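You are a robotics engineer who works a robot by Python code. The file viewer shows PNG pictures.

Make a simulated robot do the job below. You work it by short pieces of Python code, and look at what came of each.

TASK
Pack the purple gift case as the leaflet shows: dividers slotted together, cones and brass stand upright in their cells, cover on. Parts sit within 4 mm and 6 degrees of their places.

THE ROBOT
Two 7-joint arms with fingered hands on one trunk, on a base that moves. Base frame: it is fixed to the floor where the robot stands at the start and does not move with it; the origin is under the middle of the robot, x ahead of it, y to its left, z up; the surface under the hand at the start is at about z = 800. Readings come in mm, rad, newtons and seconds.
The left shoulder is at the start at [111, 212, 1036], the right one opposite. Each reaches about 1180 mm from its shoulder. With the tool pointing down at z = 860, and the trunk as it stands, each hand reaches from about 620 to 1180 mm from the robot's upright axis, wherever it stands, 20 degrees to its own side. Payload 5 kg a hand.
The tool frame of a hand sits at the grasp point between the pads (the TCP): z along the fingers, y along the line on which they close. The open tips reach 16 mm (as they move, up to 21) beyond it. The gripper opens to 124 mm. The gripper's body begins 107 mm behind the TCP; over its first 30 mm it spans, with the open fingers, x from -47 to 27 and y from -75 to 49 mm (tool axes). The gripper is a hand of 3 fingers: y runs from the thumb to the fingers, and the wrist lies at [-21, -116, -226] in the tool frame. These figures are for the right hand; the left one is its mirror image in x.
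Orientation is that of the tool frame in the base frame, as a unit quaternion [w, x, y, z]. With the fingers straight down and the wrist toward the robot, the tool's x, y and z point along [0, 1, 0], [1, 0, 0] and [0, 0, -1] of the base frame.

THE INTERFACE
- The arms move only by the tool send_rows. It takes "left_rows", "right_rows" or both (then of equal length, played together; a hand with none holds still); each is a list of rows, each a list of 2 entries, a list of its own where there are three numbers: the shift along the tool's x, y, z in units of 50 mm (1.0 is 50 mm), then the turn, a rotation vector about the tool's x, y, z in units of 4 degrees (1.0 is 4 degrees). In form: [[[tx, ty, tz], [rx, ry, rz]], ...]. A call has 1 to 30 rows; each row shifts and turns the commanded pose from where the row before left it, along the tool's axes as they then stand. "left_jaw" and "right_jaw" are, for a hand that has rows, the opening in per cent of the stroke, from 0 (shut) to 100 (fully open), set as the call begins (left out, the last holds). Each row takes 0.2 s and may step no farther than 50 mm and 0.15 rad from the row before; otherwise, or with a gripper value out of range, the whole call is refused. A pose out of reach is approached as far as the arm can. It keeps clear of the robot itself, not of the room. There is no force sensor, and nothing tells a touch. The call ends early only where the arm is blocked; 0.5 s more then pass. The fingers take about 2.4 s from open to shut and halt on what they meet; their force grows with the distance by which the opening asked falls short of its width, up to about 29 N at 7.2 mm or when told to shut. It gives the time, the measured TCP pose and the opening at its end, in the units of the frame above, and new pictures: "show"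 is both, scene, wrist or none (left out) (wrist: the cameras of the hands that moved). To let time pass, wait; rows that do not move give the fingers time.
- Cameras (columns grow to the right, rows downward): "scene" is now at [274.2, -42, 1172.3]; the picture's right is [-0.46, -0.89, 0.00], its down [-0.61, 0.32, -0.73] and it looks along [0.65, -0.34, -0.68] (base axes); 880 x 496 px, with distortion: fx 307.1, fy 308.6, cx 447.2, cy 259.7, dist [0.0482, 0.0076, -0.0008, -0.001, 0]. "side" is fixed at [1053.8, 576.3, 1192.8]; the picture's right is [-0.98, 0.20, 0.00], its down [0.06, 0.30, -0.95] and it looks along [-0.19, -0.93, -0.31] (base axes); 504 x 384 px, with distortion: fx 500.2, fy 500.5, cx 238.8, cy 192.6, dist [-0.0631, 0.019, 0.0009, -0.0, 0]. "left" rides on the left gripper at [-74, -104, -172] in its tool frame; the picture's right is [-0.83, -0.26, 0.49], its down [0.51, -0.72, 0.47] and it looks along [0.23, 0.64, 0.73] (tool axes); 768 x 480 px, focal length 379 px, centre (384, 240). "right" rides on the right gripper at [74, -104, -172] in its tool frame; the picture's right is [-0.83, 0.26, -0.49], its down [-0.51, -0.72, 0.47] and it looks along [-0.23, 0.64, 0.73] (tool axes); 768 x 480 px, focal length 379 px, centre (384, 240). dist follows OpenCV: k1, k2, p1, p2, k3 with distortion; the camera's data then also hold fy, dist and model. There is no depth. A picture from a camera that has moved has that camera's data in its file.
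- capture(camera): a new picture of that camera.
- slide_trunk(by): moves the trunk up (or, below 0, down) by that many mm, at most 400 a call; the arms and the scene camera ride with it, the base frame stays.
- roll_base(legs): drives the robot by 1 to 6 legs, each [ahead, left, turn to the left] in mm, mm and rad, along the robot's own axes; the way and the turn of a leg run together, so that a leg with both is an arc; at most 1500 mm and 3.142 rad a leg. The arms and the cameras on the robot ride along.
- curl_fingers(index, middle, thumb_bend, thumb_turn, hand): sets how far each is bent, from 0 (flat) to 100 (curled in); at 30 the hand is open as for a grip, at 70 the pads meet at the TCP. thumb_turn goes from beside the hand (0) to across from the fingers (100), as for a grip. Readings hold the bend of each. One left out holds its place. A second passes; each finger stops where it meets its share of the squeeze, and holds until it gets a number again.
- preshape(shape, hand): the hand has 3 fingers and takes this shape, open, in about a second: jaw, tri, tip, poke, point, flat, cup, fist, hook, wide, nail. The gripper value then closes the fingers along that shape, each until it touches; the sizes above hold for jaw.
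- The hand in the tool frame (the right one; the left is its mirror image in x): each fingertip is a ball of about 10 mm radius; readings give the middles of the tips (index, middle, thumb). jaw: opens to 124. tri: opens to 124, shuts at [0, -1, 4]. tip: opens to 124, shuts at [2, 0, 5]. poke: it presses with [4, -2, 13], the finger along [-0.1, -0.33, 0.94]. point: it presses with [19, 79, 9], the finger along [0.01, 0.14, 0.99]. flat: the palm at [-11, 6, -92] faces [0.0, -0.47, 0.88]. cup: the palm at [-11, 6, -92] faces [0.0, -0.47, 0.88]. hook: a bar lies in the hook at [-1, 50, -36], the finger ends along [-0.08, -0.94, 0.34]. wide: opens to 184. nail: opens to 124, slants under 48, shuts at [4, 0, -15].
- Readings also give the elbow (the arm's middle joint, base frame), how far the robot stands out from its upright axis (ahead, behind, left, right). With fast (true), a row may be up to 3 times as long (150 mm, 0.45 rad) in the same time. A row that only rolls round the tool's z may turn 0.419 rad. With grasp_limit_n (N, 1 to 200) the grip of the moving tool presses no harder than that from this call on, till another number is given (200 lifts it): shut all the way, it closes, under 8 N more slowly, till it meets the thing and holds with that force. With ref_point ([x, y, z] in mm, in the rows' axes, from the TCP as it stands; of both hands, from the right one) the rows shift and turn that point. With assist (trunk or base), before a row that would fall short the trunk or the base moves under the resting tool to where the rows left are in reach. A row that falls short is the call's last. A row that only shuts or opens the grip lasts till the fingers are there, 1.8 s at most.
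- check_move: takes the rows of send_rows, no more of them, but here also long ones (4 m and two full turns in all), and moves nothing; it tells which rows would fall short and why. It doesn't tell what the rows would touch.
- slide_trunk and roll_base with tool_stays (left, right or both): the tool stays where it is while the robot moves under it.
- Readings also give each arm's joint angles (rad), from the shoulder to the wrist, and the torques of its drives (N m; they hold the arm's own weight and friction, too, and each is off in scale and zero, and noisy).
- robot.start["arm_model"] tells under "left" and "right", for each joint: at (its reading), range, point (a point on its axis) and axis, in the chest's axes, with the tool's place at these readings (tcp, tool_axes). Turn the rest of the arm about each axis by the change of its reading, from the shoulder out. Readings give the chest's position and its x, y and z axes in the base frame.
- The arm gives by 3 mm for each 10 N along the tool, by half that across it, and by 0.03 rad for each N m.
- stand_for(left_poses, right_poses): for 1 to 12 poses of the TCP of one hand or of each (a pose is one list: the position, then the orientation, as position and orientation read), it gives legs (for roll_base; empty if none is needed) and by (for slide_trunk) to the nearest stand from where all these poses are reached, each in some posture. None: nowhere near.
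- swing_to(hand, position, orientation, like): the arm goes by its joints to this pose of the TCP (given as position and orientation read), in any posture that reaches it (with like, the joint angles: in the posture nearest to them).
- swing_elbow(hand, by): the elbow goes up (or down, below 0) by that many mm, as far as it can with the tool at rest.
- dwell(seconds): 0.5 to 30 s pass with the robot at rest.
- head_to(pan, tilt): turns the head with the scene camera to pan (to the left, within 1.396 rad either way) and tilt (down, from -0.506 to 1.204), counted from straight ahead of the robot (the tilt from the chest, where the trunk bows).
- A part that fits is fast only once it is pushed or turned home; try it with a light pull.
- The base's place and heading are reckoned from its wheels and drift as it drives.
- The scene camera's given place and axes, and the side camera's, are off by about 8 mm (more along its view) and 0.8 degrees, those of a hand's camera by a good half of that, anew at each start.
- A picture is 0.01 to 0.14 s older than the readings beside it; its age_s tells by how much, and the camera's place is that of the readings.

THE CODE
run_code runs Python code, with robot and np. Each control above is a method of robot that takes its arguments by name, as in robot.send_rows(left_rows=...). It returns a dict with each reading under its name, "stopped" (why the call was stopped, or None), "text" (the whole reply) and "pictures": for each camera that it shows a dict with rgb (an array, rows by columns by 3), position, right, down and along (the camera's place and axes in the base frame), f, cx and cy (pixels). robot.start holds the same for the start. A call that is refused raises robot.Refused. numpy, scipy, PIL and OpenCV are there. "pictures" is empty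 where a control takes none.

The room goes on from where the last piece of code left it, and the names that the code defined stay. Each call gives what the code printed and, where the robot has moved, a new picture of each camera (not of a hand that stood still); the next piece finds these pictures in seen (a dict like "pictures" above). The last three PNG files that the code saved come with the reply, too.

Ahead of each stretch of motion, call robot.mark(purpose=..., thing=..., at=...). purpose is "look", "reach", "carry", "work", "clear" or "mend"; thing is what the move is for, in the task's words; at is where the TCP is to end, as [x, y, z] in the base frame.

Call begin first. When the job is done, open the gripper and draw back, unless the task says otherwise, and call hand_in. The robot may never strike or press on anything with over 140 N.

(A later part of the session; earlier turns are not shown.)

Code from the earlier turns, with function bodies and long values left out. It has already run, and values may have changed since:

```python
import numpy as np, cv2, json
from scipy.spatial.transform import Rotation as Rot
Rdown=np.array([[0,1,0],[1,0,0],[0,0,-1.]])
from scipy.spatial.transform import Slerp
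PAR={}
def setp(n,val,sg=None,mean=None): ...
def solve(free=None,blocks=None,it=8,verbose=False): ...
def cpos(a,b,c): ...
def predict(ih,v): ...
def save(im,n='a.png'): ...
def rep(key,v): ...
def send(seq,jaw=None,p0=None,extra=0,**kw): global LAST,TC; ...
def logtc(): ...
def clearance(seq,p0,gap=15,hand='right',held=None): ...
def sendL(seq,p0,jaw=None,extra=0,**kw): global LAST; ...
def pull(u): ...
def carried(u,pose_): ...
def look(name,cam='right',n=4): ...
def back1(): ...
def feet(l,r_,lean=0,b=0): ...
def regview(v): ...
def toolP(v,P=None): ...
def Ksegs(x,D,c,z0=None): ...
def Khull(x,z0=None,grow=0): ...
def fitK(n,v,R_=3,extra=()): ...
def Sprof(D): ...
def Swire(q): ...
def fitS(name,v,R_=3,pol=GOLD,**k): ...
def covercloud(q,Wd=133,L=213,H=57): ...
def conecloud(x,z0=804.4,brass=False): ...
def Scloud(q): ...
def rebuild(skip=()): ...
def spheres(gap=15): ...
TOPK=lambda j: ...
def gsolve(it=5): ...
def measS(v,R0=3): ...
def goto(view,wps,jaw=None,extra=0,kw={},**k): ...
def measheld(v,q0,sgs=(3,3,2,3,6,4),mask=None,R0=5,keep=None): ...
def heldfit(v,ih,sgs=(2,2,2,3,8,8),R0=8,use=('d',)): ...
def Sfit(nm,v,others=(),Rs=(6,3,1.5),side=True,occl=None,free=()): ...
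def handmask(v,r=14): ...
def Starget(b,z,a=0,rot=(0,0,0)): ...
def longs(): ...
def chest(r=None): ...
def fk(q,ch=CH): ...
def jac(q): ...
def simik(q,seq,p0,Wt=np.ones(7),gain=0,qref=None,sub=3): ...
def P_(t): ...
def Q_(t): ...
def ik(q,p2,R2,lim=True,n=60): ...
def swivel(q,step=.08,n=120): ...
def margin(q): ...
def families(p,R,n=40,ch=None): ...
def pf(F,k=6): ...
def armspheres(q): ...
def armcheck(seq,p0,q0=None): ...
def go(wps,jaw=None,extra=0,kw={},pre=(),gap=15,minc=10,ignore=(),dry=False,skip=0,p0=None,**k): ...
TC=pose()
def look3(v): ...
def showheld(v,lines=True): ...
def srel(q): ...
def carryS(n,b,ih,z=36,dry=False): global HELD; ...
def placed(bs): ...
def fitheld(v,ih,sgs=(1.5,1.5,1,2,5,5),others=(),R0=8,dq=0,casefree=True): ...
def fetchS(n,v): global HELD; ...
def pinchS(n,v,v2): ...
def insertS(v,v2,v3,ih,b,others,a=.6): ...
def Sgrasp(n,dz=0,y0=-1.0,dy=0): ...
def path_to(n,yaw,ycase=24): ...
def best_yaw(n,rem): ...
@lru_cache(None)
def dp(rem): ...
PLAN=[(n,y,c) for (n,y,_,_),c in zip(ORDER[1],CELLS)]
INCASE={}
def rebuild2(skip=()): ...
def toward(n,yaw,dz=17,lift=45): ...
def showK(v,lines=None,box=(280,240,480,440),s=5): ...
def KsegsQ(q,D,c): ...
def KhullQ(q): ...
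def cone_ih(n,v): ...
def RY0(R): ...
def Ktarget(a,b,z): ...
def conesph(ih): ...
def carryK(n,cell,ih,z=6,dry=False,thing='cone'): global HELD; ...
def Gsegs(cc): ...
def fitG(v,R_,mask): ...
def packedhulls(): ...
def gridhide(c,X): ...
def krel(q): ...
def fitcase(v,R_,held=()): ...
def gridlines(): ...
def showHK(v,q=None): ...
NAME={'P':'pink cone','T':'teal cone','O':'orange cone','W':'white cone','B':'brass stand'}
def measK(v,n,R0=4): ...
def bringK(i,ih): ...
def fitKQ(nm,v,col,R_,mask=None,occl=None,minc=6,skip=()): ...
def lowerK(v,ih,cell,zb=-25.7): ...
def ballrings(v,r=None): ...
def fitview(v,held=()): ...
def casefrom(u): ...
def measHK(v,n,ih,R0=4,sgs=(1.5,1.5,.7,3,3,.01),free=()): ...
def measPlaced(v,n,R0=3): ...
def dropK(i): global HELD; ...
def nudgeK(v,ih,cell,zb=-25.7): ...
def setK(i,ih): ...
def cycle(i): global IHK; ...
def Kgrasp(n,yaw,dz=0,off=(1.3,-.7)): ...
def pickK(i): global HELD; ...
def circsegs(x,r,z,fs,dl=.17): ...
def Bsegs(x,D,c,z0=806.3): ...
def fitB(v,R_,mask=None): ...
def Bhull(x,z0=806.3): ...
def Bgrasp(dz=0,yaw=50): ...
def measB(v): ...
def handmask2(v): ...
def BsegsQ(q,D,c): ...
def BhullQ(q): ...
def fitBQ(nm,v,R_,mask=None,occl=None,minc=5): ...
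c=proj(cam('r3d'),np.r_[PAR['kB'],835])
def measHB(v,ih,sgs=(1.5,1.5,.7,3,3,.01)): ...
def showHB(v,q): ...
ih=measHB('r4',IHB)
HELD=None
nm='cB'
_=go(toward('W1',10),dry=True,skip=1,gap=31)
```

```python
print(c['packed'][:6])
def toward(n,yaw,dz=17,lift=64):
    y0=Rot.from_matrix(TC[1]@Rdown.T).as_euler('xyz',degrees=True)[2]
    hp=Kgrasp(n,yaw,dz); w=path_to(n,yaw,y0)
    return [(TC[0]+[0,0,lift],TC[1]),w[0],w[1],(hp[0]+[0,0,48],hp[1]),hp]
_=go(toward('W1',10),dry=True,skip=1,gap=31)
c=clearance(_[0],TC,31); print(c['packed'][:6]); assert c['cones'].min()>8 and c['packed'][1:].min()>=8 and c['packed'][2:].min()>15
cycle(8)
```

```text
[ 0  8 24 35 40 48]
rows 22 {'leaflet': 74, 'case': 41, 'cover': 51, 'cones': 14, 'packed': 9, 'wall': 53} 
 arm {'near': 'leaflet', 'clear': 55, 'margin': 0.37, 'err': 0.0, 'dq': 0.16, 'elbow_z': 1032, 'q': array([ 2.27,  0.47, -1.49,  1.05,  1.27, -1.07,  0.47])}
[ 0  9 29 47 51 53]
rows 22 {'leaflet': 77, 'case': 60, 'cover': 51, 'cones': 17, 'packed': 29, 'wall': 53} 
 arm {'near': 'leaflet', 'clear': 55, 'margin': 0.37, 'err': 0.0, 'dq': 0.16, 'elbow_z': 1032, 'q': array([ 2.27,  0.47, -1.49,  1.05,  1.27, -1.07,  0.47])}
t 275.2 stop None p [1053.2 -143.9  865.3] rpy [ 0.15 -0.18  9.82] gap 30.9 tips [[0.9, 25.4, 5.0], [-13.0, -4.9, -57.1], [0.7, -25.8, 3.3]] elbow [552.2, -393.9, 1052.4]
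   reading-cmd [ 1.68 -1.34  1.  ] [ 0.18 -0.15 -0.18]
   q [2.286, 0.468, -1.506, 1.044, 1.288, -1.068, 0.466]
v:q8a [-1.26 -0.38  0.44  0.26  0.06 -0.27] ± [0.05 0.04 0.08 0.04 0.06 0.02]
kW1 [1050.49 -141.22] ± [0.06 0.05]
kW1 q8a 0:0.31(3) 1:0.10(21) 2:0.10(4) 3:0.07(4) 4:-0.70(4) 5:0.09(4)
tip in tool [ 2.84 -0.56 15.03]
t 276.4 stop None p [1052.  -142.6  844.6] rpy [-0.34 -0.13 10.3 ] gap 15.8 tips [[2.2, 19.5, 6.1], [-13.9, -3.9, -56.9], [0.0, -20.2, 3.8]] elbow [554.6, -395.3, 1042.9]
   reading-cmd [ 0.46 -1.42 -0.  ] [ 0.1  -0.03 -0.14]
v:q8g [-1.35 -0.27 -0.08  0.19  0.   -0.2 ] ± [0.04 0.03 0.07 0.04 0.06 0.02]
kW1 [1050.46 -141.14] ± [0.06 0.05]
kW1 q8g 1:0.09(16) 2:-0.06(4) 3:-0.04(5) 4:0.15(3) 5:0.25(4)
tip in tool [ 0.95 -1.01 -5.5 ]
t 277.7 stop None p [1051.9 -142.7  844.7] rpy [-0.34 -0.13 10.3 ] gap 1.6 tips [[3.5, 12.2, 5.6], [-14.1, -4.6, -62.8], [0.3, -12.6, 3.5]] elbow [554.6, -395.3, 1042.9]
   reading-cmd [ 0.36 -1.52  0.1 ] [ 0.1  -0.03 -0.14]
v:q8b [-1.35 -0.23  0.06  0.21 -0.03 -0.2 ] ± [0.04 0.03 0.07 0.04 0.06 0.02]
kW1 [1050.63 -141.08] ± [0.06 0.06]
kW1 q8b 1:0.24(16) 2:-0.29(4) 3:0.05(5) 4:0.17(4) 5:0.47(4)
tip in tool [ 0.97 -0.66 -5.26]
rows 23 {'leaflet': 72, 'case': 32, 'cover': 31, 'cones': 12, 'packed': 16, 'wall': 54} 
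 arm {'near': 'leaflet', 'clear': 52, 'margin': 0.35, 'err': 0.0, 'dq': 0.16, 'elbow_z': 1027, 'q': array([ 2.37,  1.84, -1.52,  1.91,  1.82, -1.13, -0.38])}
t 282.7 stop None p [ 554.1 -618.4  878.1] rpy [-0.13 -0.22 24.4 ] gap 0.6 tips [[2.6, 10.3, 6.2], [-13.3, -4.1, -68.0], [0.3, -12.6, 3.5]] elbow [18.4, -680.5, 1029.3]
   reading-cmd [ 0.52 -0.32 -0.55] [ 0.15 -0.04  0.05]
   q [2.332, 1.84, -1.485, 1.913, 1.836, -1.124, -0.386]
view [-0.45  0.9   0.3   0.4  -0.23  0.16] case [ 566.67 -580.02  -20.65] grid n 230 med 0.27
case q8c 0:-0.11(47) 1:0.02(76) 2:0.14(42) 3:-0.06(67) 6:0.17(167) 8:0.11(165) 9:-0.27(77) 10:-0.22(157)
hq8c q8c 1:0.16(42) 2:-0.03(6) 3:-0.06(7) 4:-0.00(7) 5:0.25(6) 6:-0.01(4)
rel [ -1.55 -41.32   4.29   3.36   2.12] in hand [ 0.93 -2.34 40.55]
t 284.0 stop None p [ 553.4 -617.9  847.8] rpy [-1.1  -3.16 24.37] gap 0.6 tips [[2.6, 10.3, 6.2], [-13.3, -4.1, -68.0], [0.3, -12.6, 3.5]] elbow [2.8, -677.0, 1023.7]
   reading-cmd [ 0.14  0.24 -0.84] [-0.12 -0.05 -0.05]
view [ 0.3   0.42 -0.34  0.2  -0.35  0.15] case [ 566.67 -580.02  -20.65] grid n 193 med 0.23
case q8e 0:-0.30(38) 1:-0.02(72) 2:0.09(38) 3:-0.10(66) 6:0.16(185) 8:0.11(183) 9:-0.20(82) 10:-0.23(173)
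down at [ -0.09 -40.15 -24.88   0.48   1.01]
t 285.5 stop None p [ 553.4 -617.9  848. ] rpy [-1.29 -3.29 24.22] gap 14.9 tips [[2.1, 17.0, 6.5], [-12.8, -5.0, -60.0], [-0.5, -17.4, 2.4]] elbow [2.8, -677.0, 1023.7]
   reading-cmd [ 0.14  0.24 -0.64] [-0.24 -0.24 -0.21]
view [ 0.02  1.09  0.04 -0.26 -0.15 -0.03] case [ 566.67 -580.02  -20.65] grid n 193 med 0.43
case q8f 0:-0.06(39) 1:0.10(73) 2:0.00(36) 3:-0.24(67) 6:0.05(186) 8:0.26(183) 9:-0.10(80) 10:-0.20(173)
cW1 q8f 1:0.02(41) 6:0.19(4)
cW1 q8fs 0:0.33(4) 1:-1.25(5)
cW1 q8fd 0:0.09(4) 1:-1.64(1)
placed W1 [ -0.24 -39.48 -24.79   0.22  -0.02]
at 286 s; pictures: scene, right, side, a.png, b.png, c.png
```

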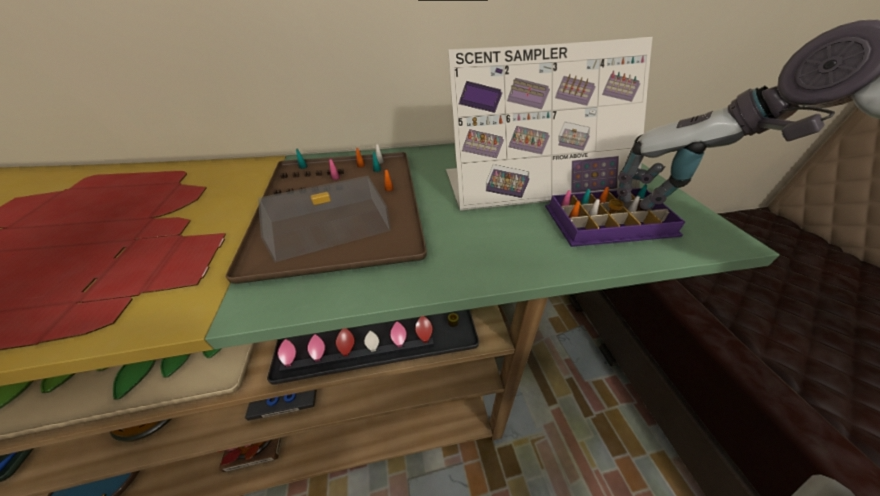

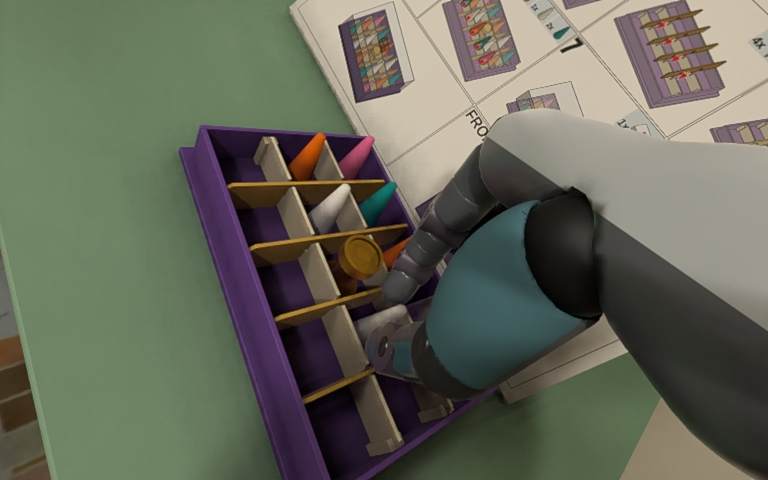

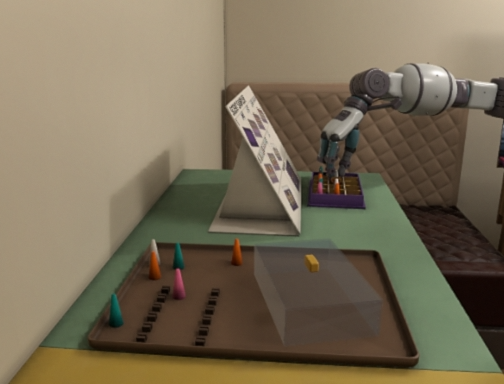

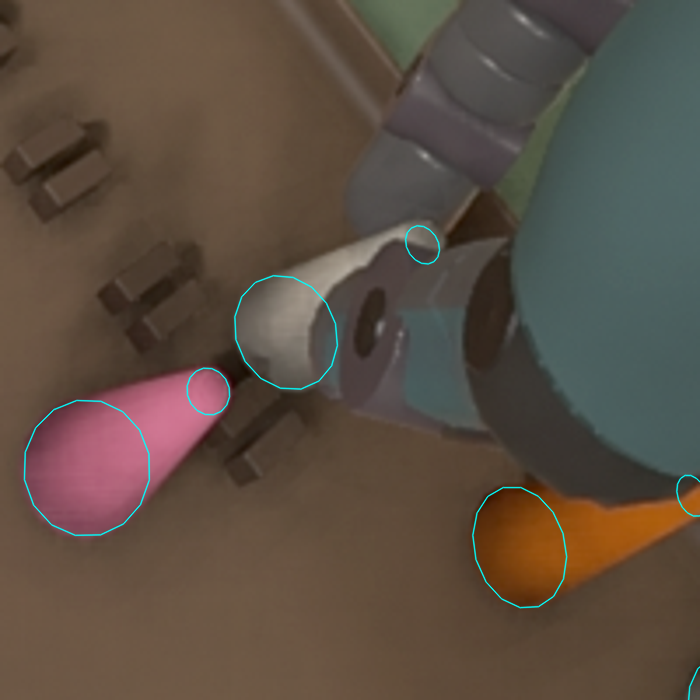

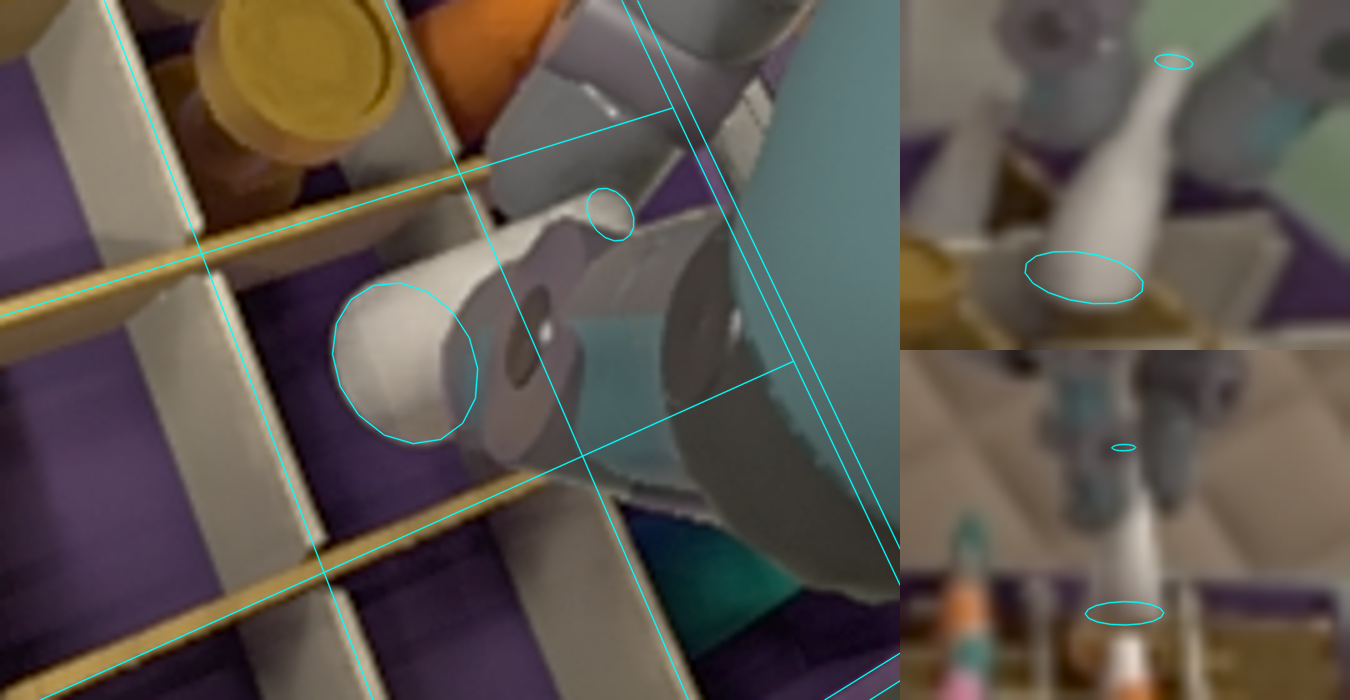

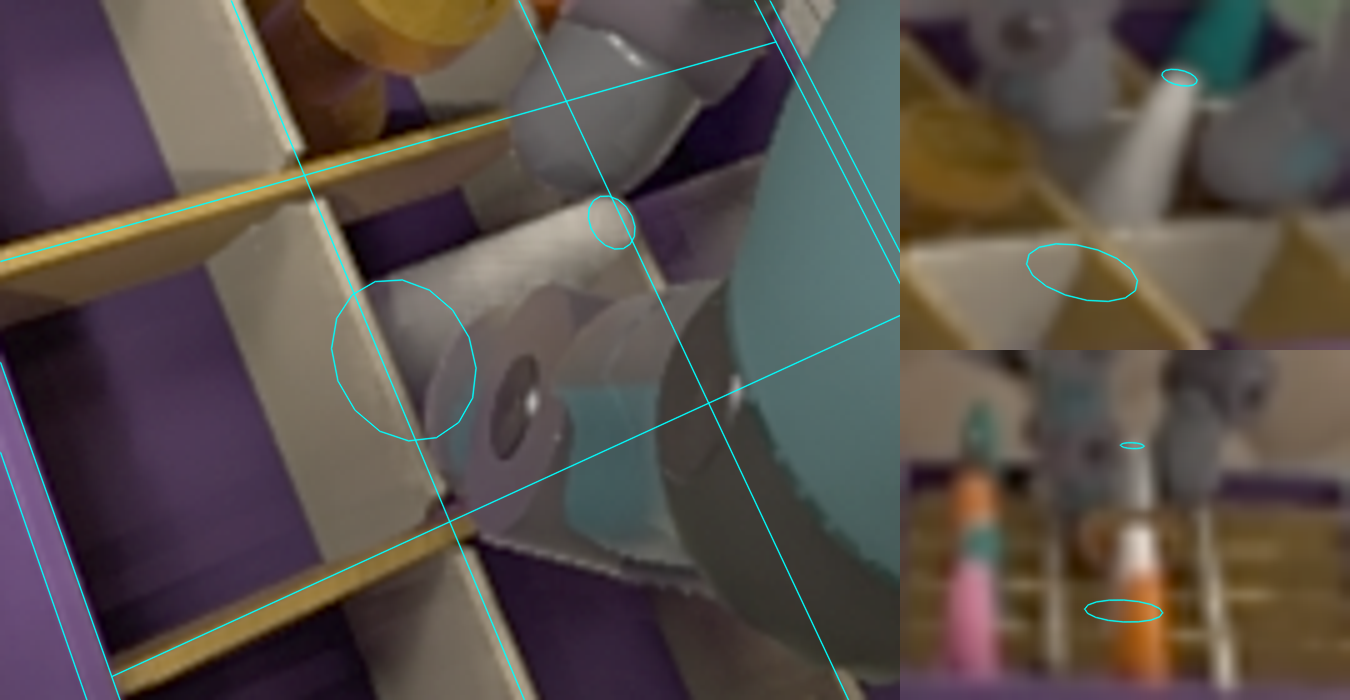

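```python
ZG=847.8
def lowerK(v,ih,cell,zb=-25.5):
    a,b=cell[:2]
    p,R=toolP(v); o=cpos(a,b,zb)
    u=(R@ih[1])[:,2]; w=np.cross(u,[0,0,1.]); R2=Rot.from_rotvec(w*.6).as_matrix()@R; p2=o-R2@ih[0]
    p2[2]=max(p2[2],min(PAR['case'][2]+16.6,p2[2]+1))
    h=p[2]-p2[2]
    seq=[(p2+[0,0,h*f],R2) if i else (p2+[0,0,h*f]+(p-p2)*[.3,.3,0],Slerp([0,1],Rot.from_matrix([R,R2]))(.7).as_matrix()) for i,f in enumerate((.82,.5,.2,.05,0))]
    return send(seq,p0=(p,R))
def setK(i,ih):
    n,yaw,cell=PLAN[i]; v=f'q{i}'
    lowerK(v+'c',ih,cell)
    look3(v+'e'); m,k=fitview(v+'e',[KhullQ(predict(ih,v+'e'))])
    e=krel(predict(ih,v+'e')); print('down at',e); d=np.hypot(*(e[:2]-cell[:2]))
    if m>.85 or d>4 or e[2]>-22:
        save(showHK(v+'e',predict(ih,v+'e')),'c.png'); raise AssertionError((m,k,e))
    if d>2.1 or e[2]>-23.5: nudgeK(v+'e',ih,cell,zb=-25.2)
    dropK(i)
def pickK(i):
    global HELD
    n,yaw,cell=PLAN[i]; HELD=None; rebuild2(skip=(n,)); v=f'q{i}'
    wps=toward(n,yaw); e0=np.array([1.3,-.7,ZG-852.1])
    robot.mark(purpose='reach',thing=NAME[n[0]],at=[float(x) for x in Kgrasp(n,yaw)[0]])
    go(wps,skip=2,gap=18,minc=7); logtc()
    e=measK(v+'a',n)
    if not np.abs(e-e0-[0,0,17]).max()<4.5: save(showK(v+'a'),'a.png'); raise AssertionError(e)
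    goto(v+'a',[Kgrasp(n,yaw)],jaw=15,v=12,acc=8)
    e=measK(v+'g',n); d=e-e0
    if not np.abs(d).max()<4: save(showK(v+'g'),'a.png'); raise AssertionError(e)
    if abs(d[0])>1.6 or abs(d[1])>2 or abs(d[2])>1.8: p,R=toolP(v+'g'); send([(p+R@d,R)],p0=(p,R))
    r=send([TC],jaw=0,grasp_limit_n=5)
    e=measK(v+'b',n); save(showK(v+'b',s=3.5),'a.png')
    t=np.array(r['right_fingertips']); g=t[0,1]-t[2,1]
    assert np.abs(e-e0).max()<3 and 20.5<g<29, (e,g)
    return cone_ih(n,v+'b')
cycle(9)
```

```text
rows 22 {'leaflet': 71, 'case': 61, 'cover': 55, 'cones': 33, 'packed': 23, 'wall': 49} 
 arm {'near': 'leaflet', 'clear': 72, 'margin': 0.31, 'err': 0.0, 'dq': 0.21, 'elbow_z': 1025, 'q': array([ 2.29,  0.45, -1.53,  1.08,  0.99, -1.38,  1.19])}
t 290.4 stop None p [1044.5 -199.8  864.5] rpy [ -0.16  -0.04 -30.  ] gap 14.4 tips [[2.1, 16.5, 5.7], [-12.8, -4.3, -56.5], [-0.5, -17.4, 2.4]] elbow [556.0, -388.3, 1059.3]
   reading-cmd [-0.39 -0.25 -0.3 ] [-0.16  0.04  0.  ]
   q [2.29, 0.452, -1.534, 1.075, 0.988, -1.381, 1.187]
v:q9a [-0.07  0.99 -0.44  0.23 -0.05 -0.23] ± [0.05 0.04 0.08 0.04 0.06 0.02]
kO2 [1045.28 -198.46] ± [0.05 0.08]
kO2 q9a 1:0.21(22) 2:-1.20(4) 3:-0.18(4) 4:0.48(4) 5:0.25(4)
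tip in tool [ 2.06  0.78 12.45]
t 291.4 stop None p [1045.5 -199.4  848.2] rpy [ -0.06  -0.1  -30.  ] gap 17.6 tips [[2.4, 19.4, 4.9], [-12.8, -4.3, -56.5], [-0.7, -20.2, 3.2]] elbow [558.2, -388.3, 1051.2]
   reading-cmd [-1.04  0.26  0.19] [ 0.09 -0.01 -0.28]
v:q9g [ 0.05 -0.25  0.91  0.1  -0.13 -0.2 ] ± [0.04 0.03 0.07 0.04 0.06 0.02]
kO2 [1045.34 -198.31] ± [0.06 0.08]
kO2 q9g 1:0.21(16) 2:-1.37(3) 3:-0.23(5) 4:0.41(5) 5:0.87(4)
tip in tool [ 0.84 -0.61 -3.1 ]
t 292.5 stop None p [1045.4 -199.1  847.8] rpy [ -0.06  -0.1  -30.  ] gap 4.0 tips [[3.0, 9.8, 4.6], [-13.1, -3.8, -58.6], [0.1, -14.4, 4.2]] elbow [558.2, -388.3, 1051.2]
   reading-cmd [-1.14  0.56 -0.21] [ 0.09 -0.01 -0.28]
v:q9b [ 0.09 -0.34  0.95  0.11 -0.13 -0.24] ± [0.03 0.03 0.08 0.04 0.06 0.02]
kO2 [1045.02 -198.01] ± [0.06 0.08]
kO2 q9b 1:0.25(16) 2:-1.44(4) 3:-0.29(5) 4:0.50(5) 5:0.81(4)
tip in tool [ 0.84 -0.95 -3.38]
rows 24 {'leaflet': 71, 'case': 14, 'cover': 41, 'cones': 31, 'packed': 24, 'wall': 48} 
 arm {'near': 'leaflet', 'clear': 67, 'margin': 0.3, 'err': 0.0, 'dq': 0.17, 'elbow_z': 1026, 'q': array([ 2.36,  1.86, -1.51,  1.84,  1.87, -1.17, -0.47])}
t 297.7 stop None p [ 539.5 -655.4  881.4] rpy [ 0.16 -0.03 24.08] gap 2.6 tips [[3.6, 9.9, 6.0], [-12.8, -4.3, -67.4], [0.1, -14.4, 4.2]] elbow [13.3, -682.5, 1022.4]
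   reading-cmd [-0.16 -0.15  0.92] [ 0.05 -0.09 -0.27]
   q [2.396, 1.859, -1.534, 1.845, 1.862, -1.173, -0.466]
view [-0.07  0.85  0.71 -0.16 -0.06 -0.01] case [ 566.67 -580.02  -20.65] grid n 231 med 0.27
case q9c 0:0.08(68) 1:0.19(65) 2:0.11(52) 3:-0.26(59) 6:0.11(156) 7:-0.22(52) 8:0.19(152) 9:0.37(46) 10:-0.24(155) 11:0.25(75)
hq9c q9c 1:0.23(40) 2:-0.05(6) 3:-0.05(7) 4:0.07(7) 5:0.22(6) 6:0.01(4)
rel [ -2.29 -79.45   5.55   3.02   2.39] in hand [ 0.77 -2.77 43.71]
t 299.0 stop None p [ 540.1 -657.4  849.7] rpy [-0.   -2.32 24.24] gap 2.6 tips [[3.6, 9.9, 6.0], [-12.8, -4.3, -67.4], [0.1, -14.4, 4.2]] elbow [-2.6, -678.1, 1019.4]
   reading-cmd [ 0.19 -0.34  0.12] [ 0.17 -0.08 -0.11]
view [ 0.36  1.41  0.35 -0.29 -0.16 -0.04] case [ 566.67 -580.02  -20.65] grid n 212 med 0.38
case q9e 0:-0.08(58) 1:0.17(65) 2:0.01(50) 3:-0.15(62) 6:0.12(169) 7:0.22(38) 8:0.19(165) 9:0.77(33) 10:-0.22(168) 11:-0.03(63)
down at [ -0.42 -80.84 -25.23   1.13   1.18]
t 300.5 stop None p [ 540.2 -657.4  849.2] rpy [-0.07 -2.22 24.34] gap 12.5 tips [[2.1, 17.0, 6.2], [-11.5, -2.8, -60.6], [-0.3, -18.5, 4.1]] elbow [-2.6, -678.1, 1019.4]
   reading-cmd [ 0.29 -0.34 -0.38] [ 0.07 -0.02 -0.01]
view [-0.56  2.31  0.7  -0.27 -0.16 -0.08] case [ 566.67 -580.02  -20.65] grid n 208 med 0.4
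case q9f 0:-0.08(56) 1:0.07(65) 2:0.03(50) 3:-0.14(62) 6:0.13(170) 7:0.20(38) 8:0.18(165) 9:0.75(32) 10:-0.20(168) 11:-0.13(57)
cO2 q9f 1:0.04(39) 6:0.44(4)
cO2 q9fs 0:0.23(12) 1:-1.04(7) 6:-0.14(1)
cO2 q9fd 0:-0.04(2) 1:-1.66(2)
placed O2 [  0.18 -80.28 -24.74   0.18  -0.03]
at 301 s; pictures: scene, right, side, a.png, b.png, c.png
```

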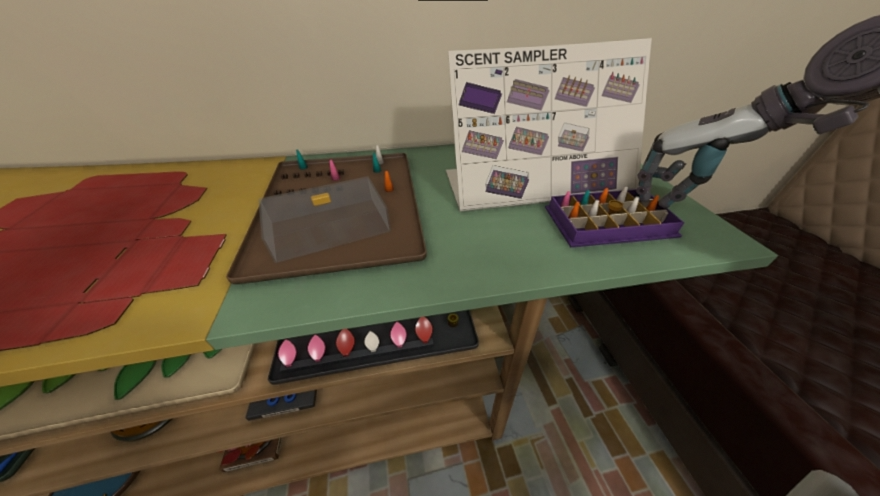

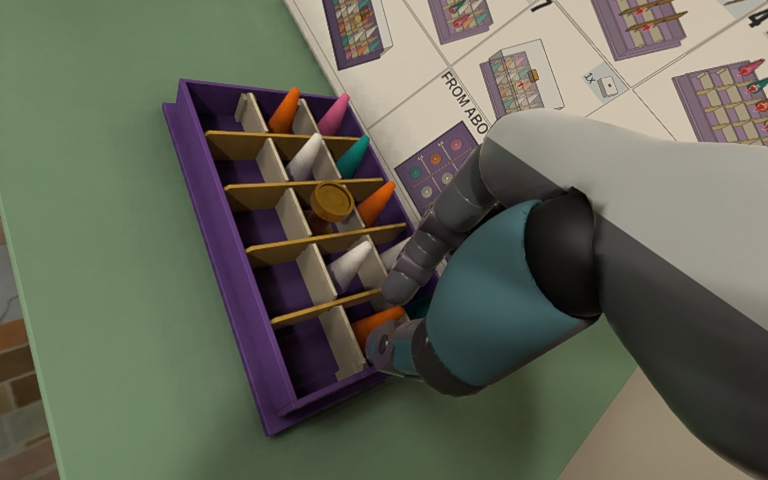

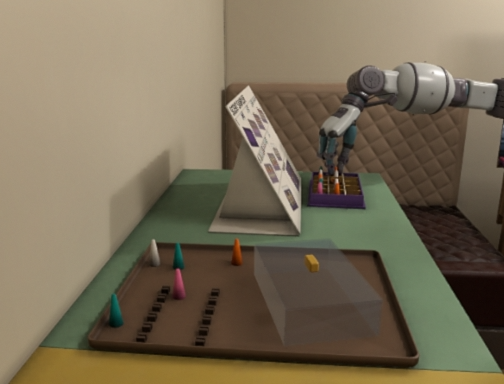

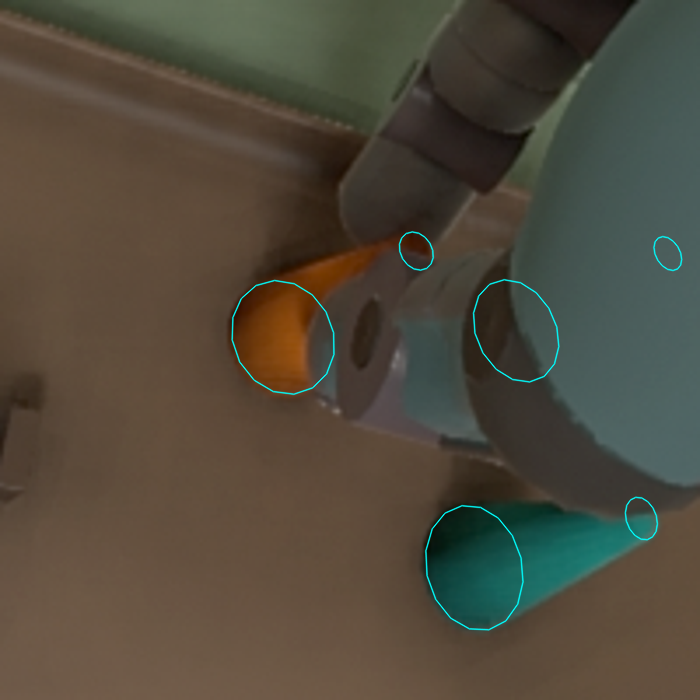

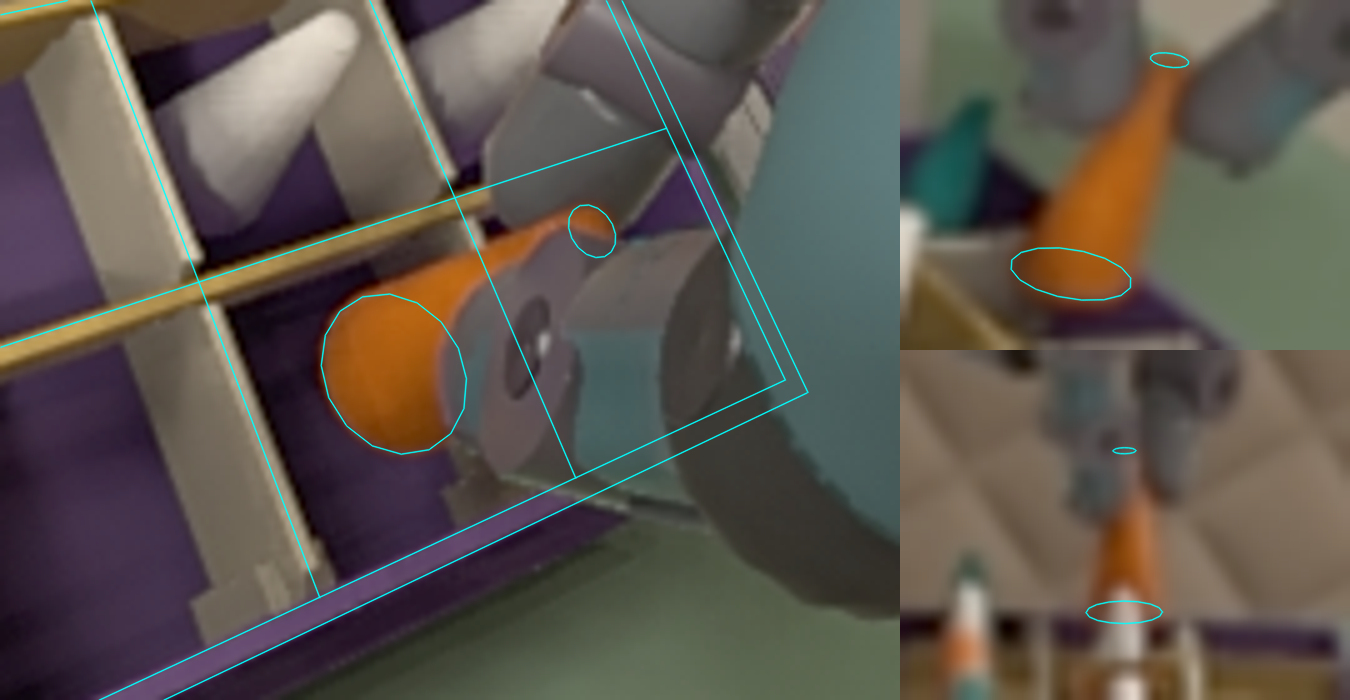

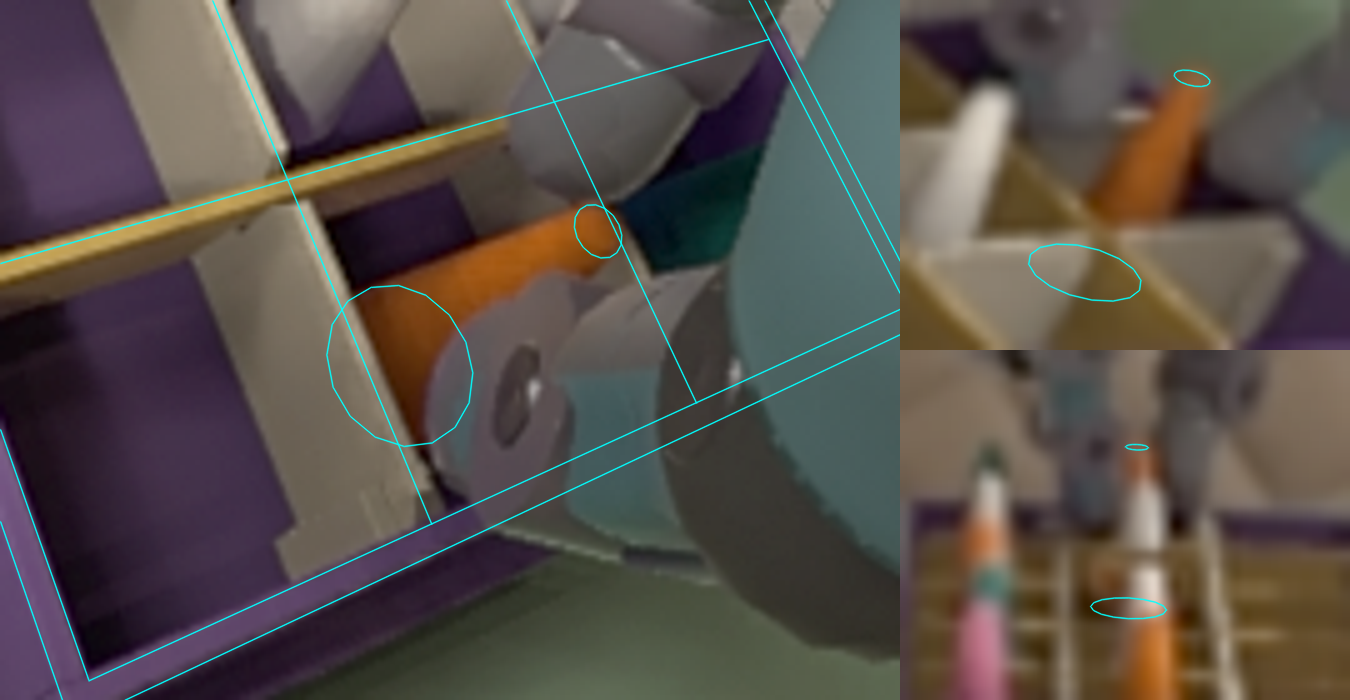

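```python
ZG=847.5
cycle(10)
```

```text
rows 22 {'leaflet': 66, 'case': 44, 'cover': 67, 'cones': 18, 'packed': 23, 'wall': 73} 
 arm {'near': 'leaflet', 'clear': 43, 'margin': 0.35, 'err': 0.0, 'dq': 0.14, 'elbow_z': 1021, 'q': array([ 2.28,  0.66, -1.52,  1.29,  1.18, -1.14,  0.7 ])}
t 305.4 stop None p [1002.1 -228.3  866. ] rpy [-0.08  0.08 -0.08] gap 12.5 tips [[2.1, 17.0, 6.2], [-11.6, -3.8, -56.6], [-0.3, -18.5, 4.1]] elbow [506.1, -480.5, 1054.0]
   reading-cmd [-0.87  0.89  1.5 ] [-0.08  0.08 -0.08]
   q [2.274, 0.663, -1.506, 1.288, 1.171, -1.141, 0.7]
v:q10a [-1.04 -0.12  0.75  0.05 -0.05 -0.17] ± [0.14 0.07 0.27 0.07 0.07 0.03]
kT2 [1002.3  -228.62] ± [0.12 0.13]
kT2 q10a 1:0.19(19) 2:-0.52(4) 3:0.16(4) 4:0.27(4) 5:-0.32(4)
tip in tool [-0.4   1.28 14.58]
t 306.5 stop None p [1004.  -230.6  845.1] rpy [ 0.08 -0.08  0.4 ] gap 15.3 tips [[1.9, 19.4, 6.3], [-11.6, -3.8, -56.6], [-0.8, -19.4, 3.6]] elbow [509.7, -478.9, 1047.0]
   reading-cmd [-0.91  0.23 -0.3 ] [ 0.1  -0.06  0.11]
v:q10g [-0.44 -0.84  1.89  0.08 -0.16 -0.15] ± [0.13 0.05 0.26 0.08 0.06 0.02]
kT2 [1002.3  -228.42] ± [0.11 0.13]
kT2 q10g 1:0.30(17) 2:-0.37(4) 3:0.02(5) 4:0.25(5) 5:-0.10(4)
tip in tool [ 1.9  -0.86 -5.18]
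t 307.8 stop None p [1004.  -230.6  845.2] rpy [ 0.08 -0.08  0.4 ] gap 3.7 tips [[3.5, 10.9, 5.4], [-11.3, -3.2, -64.2], [0.3, -13.3, 3.7]] elbow [509.7, -478.9, 1047.0]
   reading-cmd [-0.91  0.23 -0.2 ] [ 0.1  -0.06  0.11]
v:q10b [-0.29 -0.87  1.73  0.06 -0.13 -0.14] ± [0.13 0.05 0.25 0.07 0.06 0.02]
kT2 [1001.98 -228.18] ± [0.11 0.12]
kT2 q10b 1:0.13(18) 2:-0.23(4) 3:0.21(5) 4:0.07(5) 5:-0.03(4)
tip in tool [ 2.24 -1.29 -5.23]
rows 19 {'leaflet': 61, 'case': 14, 'cover': 49, 'cones': 14, 'packed': 24, 'wall': 70} 
 arm {'near': 'leaflet', 'clear': 35, 'margin': 0.32, 'err': 0.0, 'dq': 0.15, 'elbow_z': 1031, 'q': array([ 2.35,  1.78, -1.5 ,  2.16,  1.68, -1.08, -0.05])}
t 312.1 stop None p [ 558.  -490.5  878.6] rpy [ 0.38 -0.16 24.24] gap 5.7 tips [[3.0, 11.2, 5.3], [-11.8, -2.9, -69.2], [-0.4, -14.0, 3.1]] elbow [43.9, -686.5, 1032.5]
   reading-cmd [-1.55  2.06 -0.16] [ 0.35  0.12 -0.11]
   q [2.358, 1.785, -1.508, 2.157, 1.684, -1.079, -0.051]
view [-1.02  0.61 -0.46 -0.05  0.05  0.11] case [ 566.67 -580.02  -20.65] grid n 79 med 0.15
case q10c 0:0.03(38) 2:0.05(37) 3:-0.10(24) 6:0.22(97) 8:0.22(95) 10:-0.03(91)
hq10c q10c 1:0.19(40) 2:-0.02(7) 3:0.05(7) 4:-0.09(7) 5:0.20(6) 6:0.05(4)
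rel [-43.54  81.54   4.86   2.3    1.97] in hand [ 2.44 -3.11 39.98]
t 313.5 stop None p [ 560.7 -493.9  847.9] rpy [-0.13 -2.13 24.24] gap 5.7 tips [[3.0, 11.2, 5.3], [-11.8, -2.9, -69.2], [-0.4, -14.0, 3.1]] elbow [31.5, -682.6, 1032.5]
   reading-cmd [-0.49  1.82 -1.59] [ 0.09 -0.21 -0.12]
view [ 1.13  0.83 -0.84  0.01 -0.04  0.11] case [ 566.67 -580.02  -20.65] grid n 65 med 0.12
case q10e 0:0.12(41) 1:-0.03(20) 2:0.04(39) 3:-0.09(17) 6:0.22(99) 8:0.29(91) 10:0.01(106)
down at [-39.36  77.96 -24.29   0.59   0.98]
t 314.2 stop None p [ 561.6 -492.8  849.5] rpy [-0.22 -2.19 24.24] gap 5.7 tips [[3.0, 11.2, 5.3], [-11.8, -2.9, -69.2], [-0.4, -14.0, 3.1]] elbow [33.0, -682.1, 1030.5]
   reading-cmd [0.28 0.79 0.93] [ 0.03 -0.31 -0.12]
t 315.7 stop None p [ 561.7 -492.9  849.4] rpy [-0.22 -2.19 24.24] gap 13.7 tips [[2.2, 17.2, 6.5], [-11.7, -5.2, -61.2], [0.4, -17.2, 3.5]] elbow [33.0, -682.1, 1030.5]
   reading-cmd [0.38 0.69 0.83] [ 0.03 -0.31 -0.12]
view [ 0.1  -0.4  -0.01 -0.04 -0.07  0.12] case [ 566.67 -580.02  -20.65] grid n 72 med 0.14
case q10f 0:0.03(43) 1:-0.03(18) 2:0.01(42) 3:-0.08(15) 6:0.19(93) 8:0.29(87) 10:0.01(104)
cT2 q10f 1:0.00(39) 6:0.20(4)
cT2 q10fs 0:-0.30(6) 1:-1.07(10) 6:-0.85(1)
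cT2 q10fd 0:0.07(8) 1:-1.65(1) 6:-0.74(1)
placed T2 [-38.29  80.64 -25.89   0.11  -0.21]
at 316 s; pictures: scene, right, side, a.png, b.png, c.png
```

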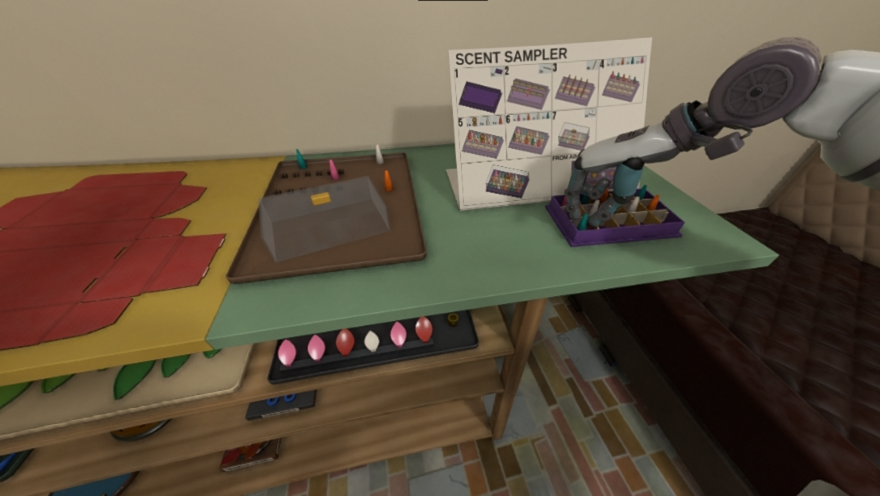

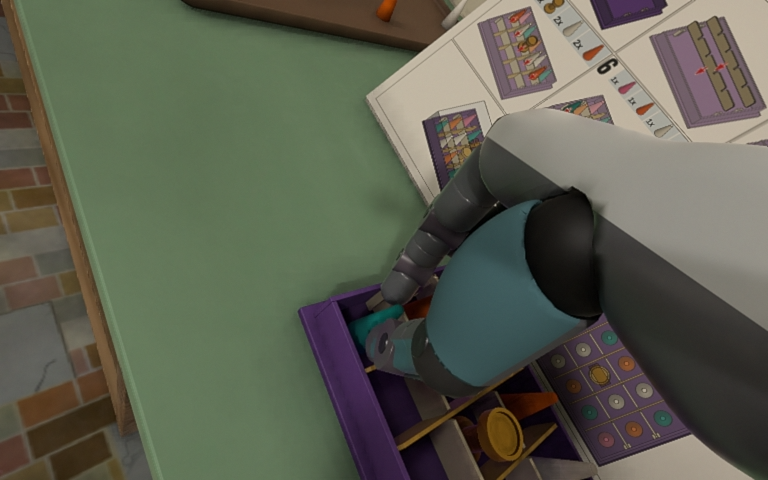

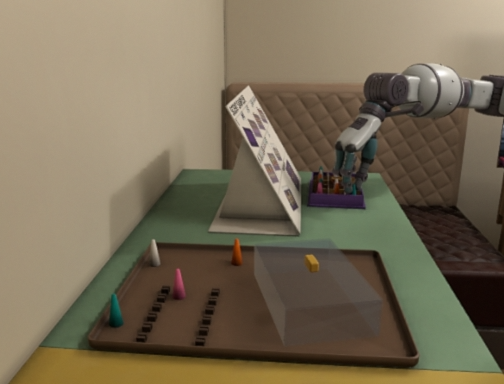

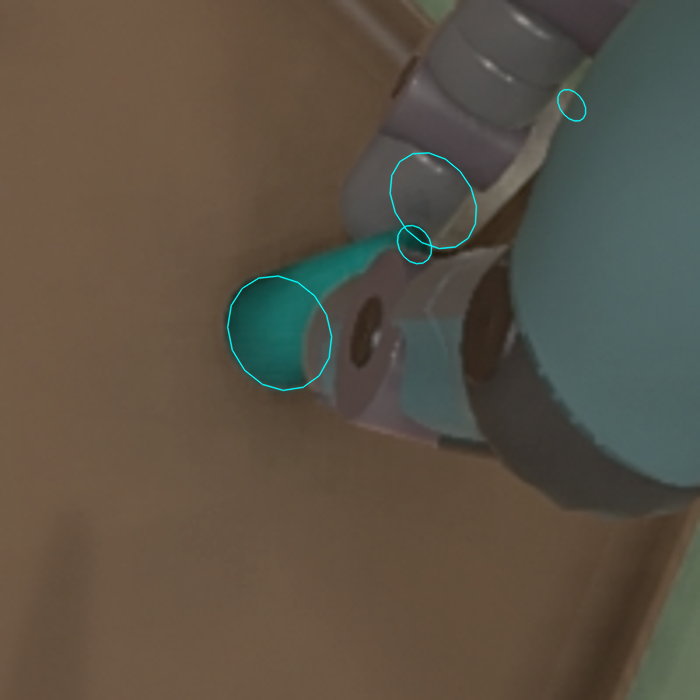

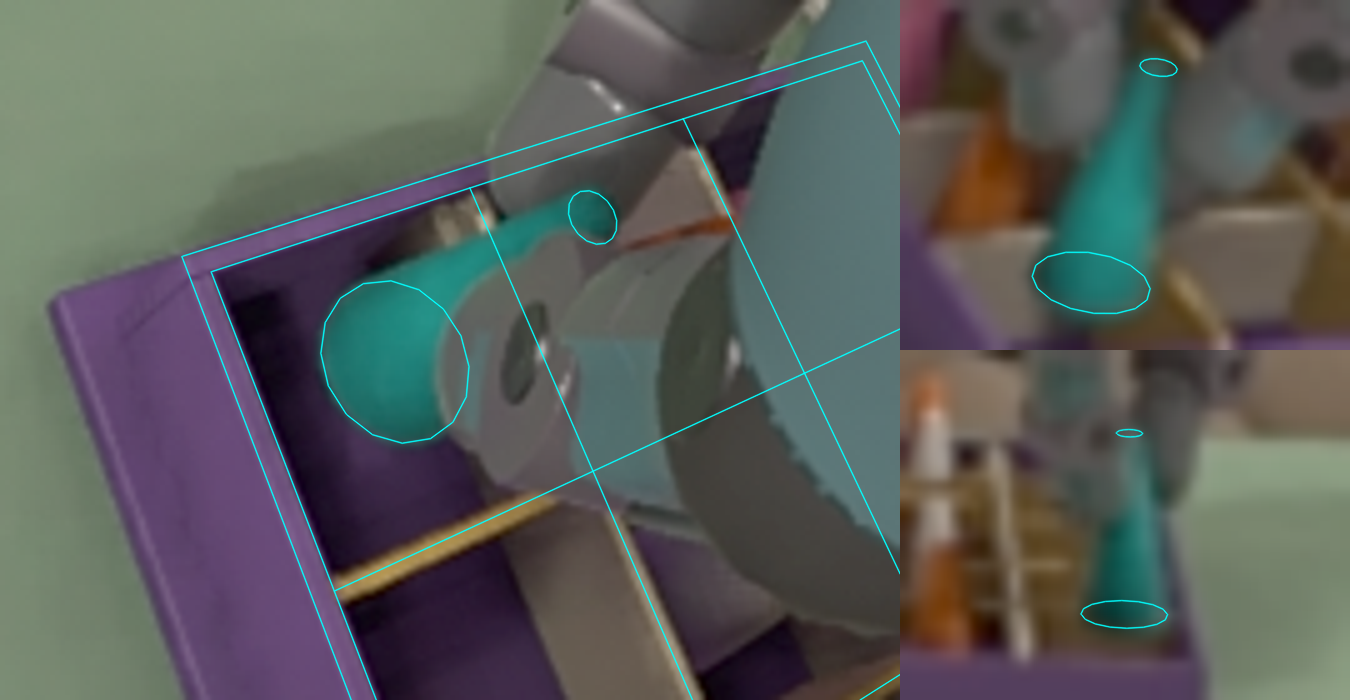

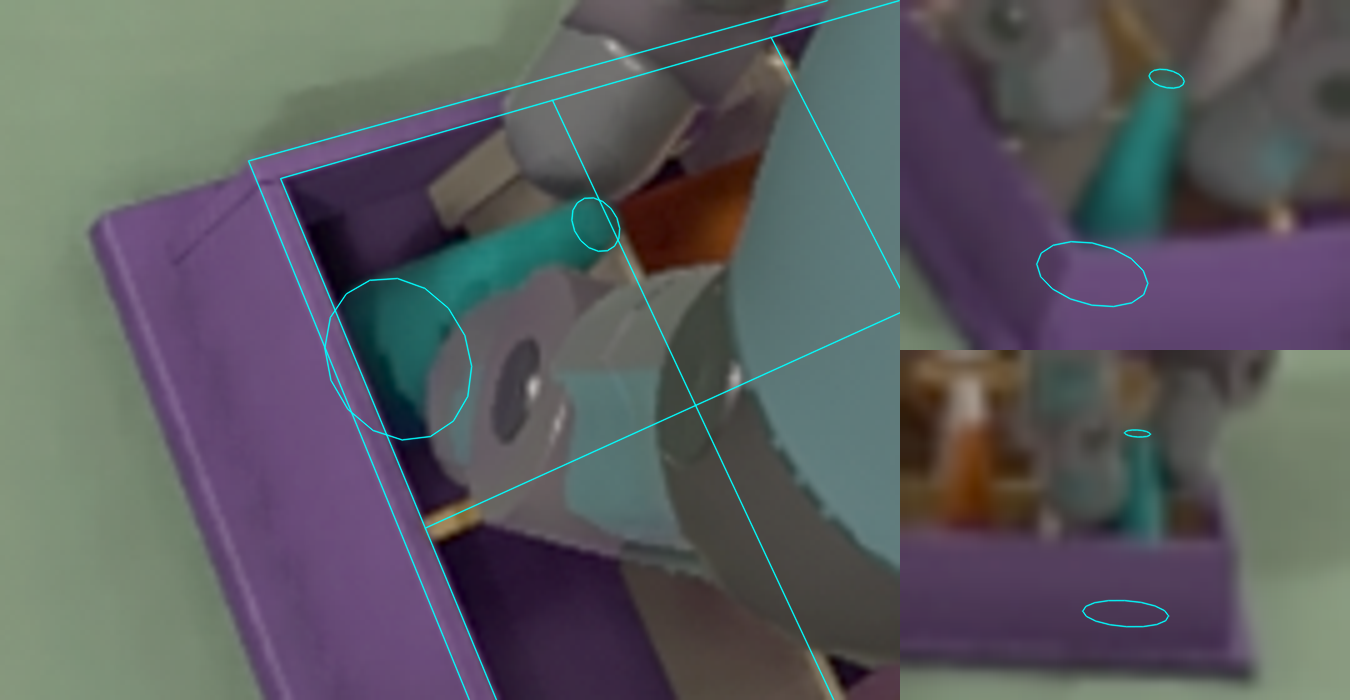

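```python
PLAN[11]=('W2',-35,PLAN[11][2])
cycle(11)
```

```text
rows 20 {'leaflet': 68, 'case': 41, 'cover': 68, 'cones': 56, 'packed': 20, 'wall': 38} 
 arm {'near': 'leaflet', 'clear': 44, 'margin': 0.29, 'err': 0.0, 'dq': 0.25, 'elbow_z': 1031, 'q': array([ 2.29,  0.5 , -1.54,  1.08,  0.98, -1.4 ,  1.22])}
t 320.2 stop None p [1043.1 -248.3  865.4] rpy [  0.05  -0.15 -34.82] gap 14.4 tips [[2.2, 17.2, 6.5], [-12.2, -4.0, -57.1], [0.1, -18.7, 3.1]] elbow [545.3, -412.2, 1059.0]
   reading-cmd [0.21 2.92 0.9 ] [-0.05 -0.15  0.18]
   q [2.306, 0.506, -1.557, 1.082, 0.993, -1.391, 1.222]
v:q11a [ 0.8  -0.69  0.03 -0.19  0.3  -0.08] ± [0.27 0.11 0.49 0.12 0.09 0.12]
kW2 [1044.43 -249.63] ± [0.29 0.26]
kW2 q11a 0:0.72(1) 1:0.21(21) 2:-1.53(1) 3:-0.62(4) 4:0.33(4) 5:0.71(4)
tip in tool [ 1.41  0.91 13.06]
t 321.1 stop None p [1044.6 -252.6  847. ] rpy [  0.2   -0.11 -35.33] gap 17.8 tips [[1.4, 19.1, 6.2], [-12.2, -4.0, -57.1], [0.2, -19.9, 2.2]] elbow [549.9, -411.7, 1051.7]
   reading-cmd [ 0.33 -0.65  0.08] [ 0.   -0.04 -0.15]
v:q11g [ 0.46  0.05 -1.65 -0.   -0.16  0.01] ± [0.28 0.09 0.48 0.12 0.12 0.12]
kW2 [1044.2  -250.35] ± [0.3  0.28]
kW2 q11g 1:0.16(18) 3:-0.46(5) 4:0.29(5) 5:0.43(4)
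tip in tool [ 2.6  -1.81 -5.04]
t 322.4 stop None p [1045.2 -251.8  848.2] rpy [  0.15  -0.21 -35.33] gap 0.2 tips [[2.7, 9.4, 6.0], [-12.1, -5.2, -61.1], [-0.6, -13.9, 3.2]] elbow [544.8, -409.8, 1054.0]
   reading-cmd [0.93 0.15 1.28] [-0.1  -0.09 -0.15]
v:q11b [ 0.95 -0.45 -0.14 -0.3  -0.04  0.02] ± [0.28 0.09 0.46 0.1  0.09 0.12]
kW2 [1044.16 -249.46] ± [0.28 0.25]
kW2 q11b 1:0.19(18) 3:-0.61(5) 4:0.28(5) 5:0.34(4)
tip in tool [ 1.78 -2.12 -4.3 ]
rows 21 {'leaflet': 73, 'case': 14, 'cover': 53, 'cones': 36, 'packed': 24, 'wall': 36} 
 arm {'near': 'leaflet', 'clear': 39, 'margin': 0.27, 'err': 0.0, 'dq': 0.22, 'elbow_z': 1027, 'q': array([ 2.37,  1.84, -1.51,  2.11,  1.73, -1.1 , -0.16])}
t 327.3 stop None p [ 544.3 -527.6  878.7] rpy [ 0.09 -0.35 24.49] gap 0.2 tips [[3.5, 7.9, 5.7], [-11.9, -3.6, -68.5], [-0.3, -14.0, 3.9]] elbow [17.1, -682.0, 1025.9]
   reading-cmd [-1.73  1.63 -0.95] [0.18 0.01 0.14]
   q [2.381, 1.838, -1.524, 2.114, 1.733, -1.098, -0.162]
view [-0.84  0.74 -0.79  0.02 -0.11  0.13] case [ 566.67 -580.02  -20.65] grid n 104 med 0.38
case q11c 0:-0.08(35) 1:0.06(50) 2:0.07(33) 3:-0.08(45) 6:0.28(114) 8:0.22(105) 10:-0.07(118)
hq11c q11c 1:0.37(40) 2:-0.20(6) 3:0.04(7) 4:-0.00(7) 5:0.20(6) 6:0.06(4)
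rel [-43.81  39.     1.82   2.83   2.89] in hand [ 1.37 -4.57 43.46]
t 328.5 stop None p [ 549.  -530.6  851.6] rpy [-0.11 -2.79 24.5 ] gap 0.2 tips [[3.5, 7.9, 5.7], [-11.9, -3.6, -68.5], [-0.3, -14.0, 3.9]] elbow [5.9, -678.0, 1026.1]
   reading-cmd [ 0.71 -0.27 -0.82] [ 0.01 -0.13  0.15]
view [-0.57  0.46 -0.42 -0.12 -0.04  0.14] case [ 566.67 -580.02  -20.65] grid n 100 med 0.33
case q11e 0:0.03(39) 1:-0.01(50) 2:-0.01(38) 3:-0.13(46) 6:0.24(114) 8:0.28(101) 10:-0.03(131)
down at [-38.28  39.76 -24.7    0.98   1.13]
t 330.3 stop None p [ 549.  -530.4  851.6] rpy [-0.11 -2.79 24.5 ] gap 15.4 tips [[1.7, 16.9, 4.6], [-13.4, -3.4, -58.0], [-0.7, -18.4, 3.7]] elbow [5.9, -678.0, 1026.1]
   reading-cmd [ 0.71 -0.07 -0.82] [ 0.01 -0.13  0.15]
view [-0.41  0.57 -0.42 -0.13 -0.08  0.13] case [ 566.67 -580.02  -20.65] grid n 101 med 0.38
case q11f 0:0.04(39) 1:-0.01(50) 2:-0.02(38) 3:-0.13(46) 6:0.27(106) 8:0.26(93) 10:-0.02(130)
cW2 q11f 1:0.01(39) 6:0.36(4)
cW2 q11fs 0:-0.77(4) 1:-0.53(7)
cW2 q11fd 0:-1.05(3) 1:-0.67(9) 6:-0.08(1)
placed W2 [-40.31  39.84 -25.68   0.21  -0.11]
at 330 s; pictures: scene, right, side, a.png, b.png, c.png
```

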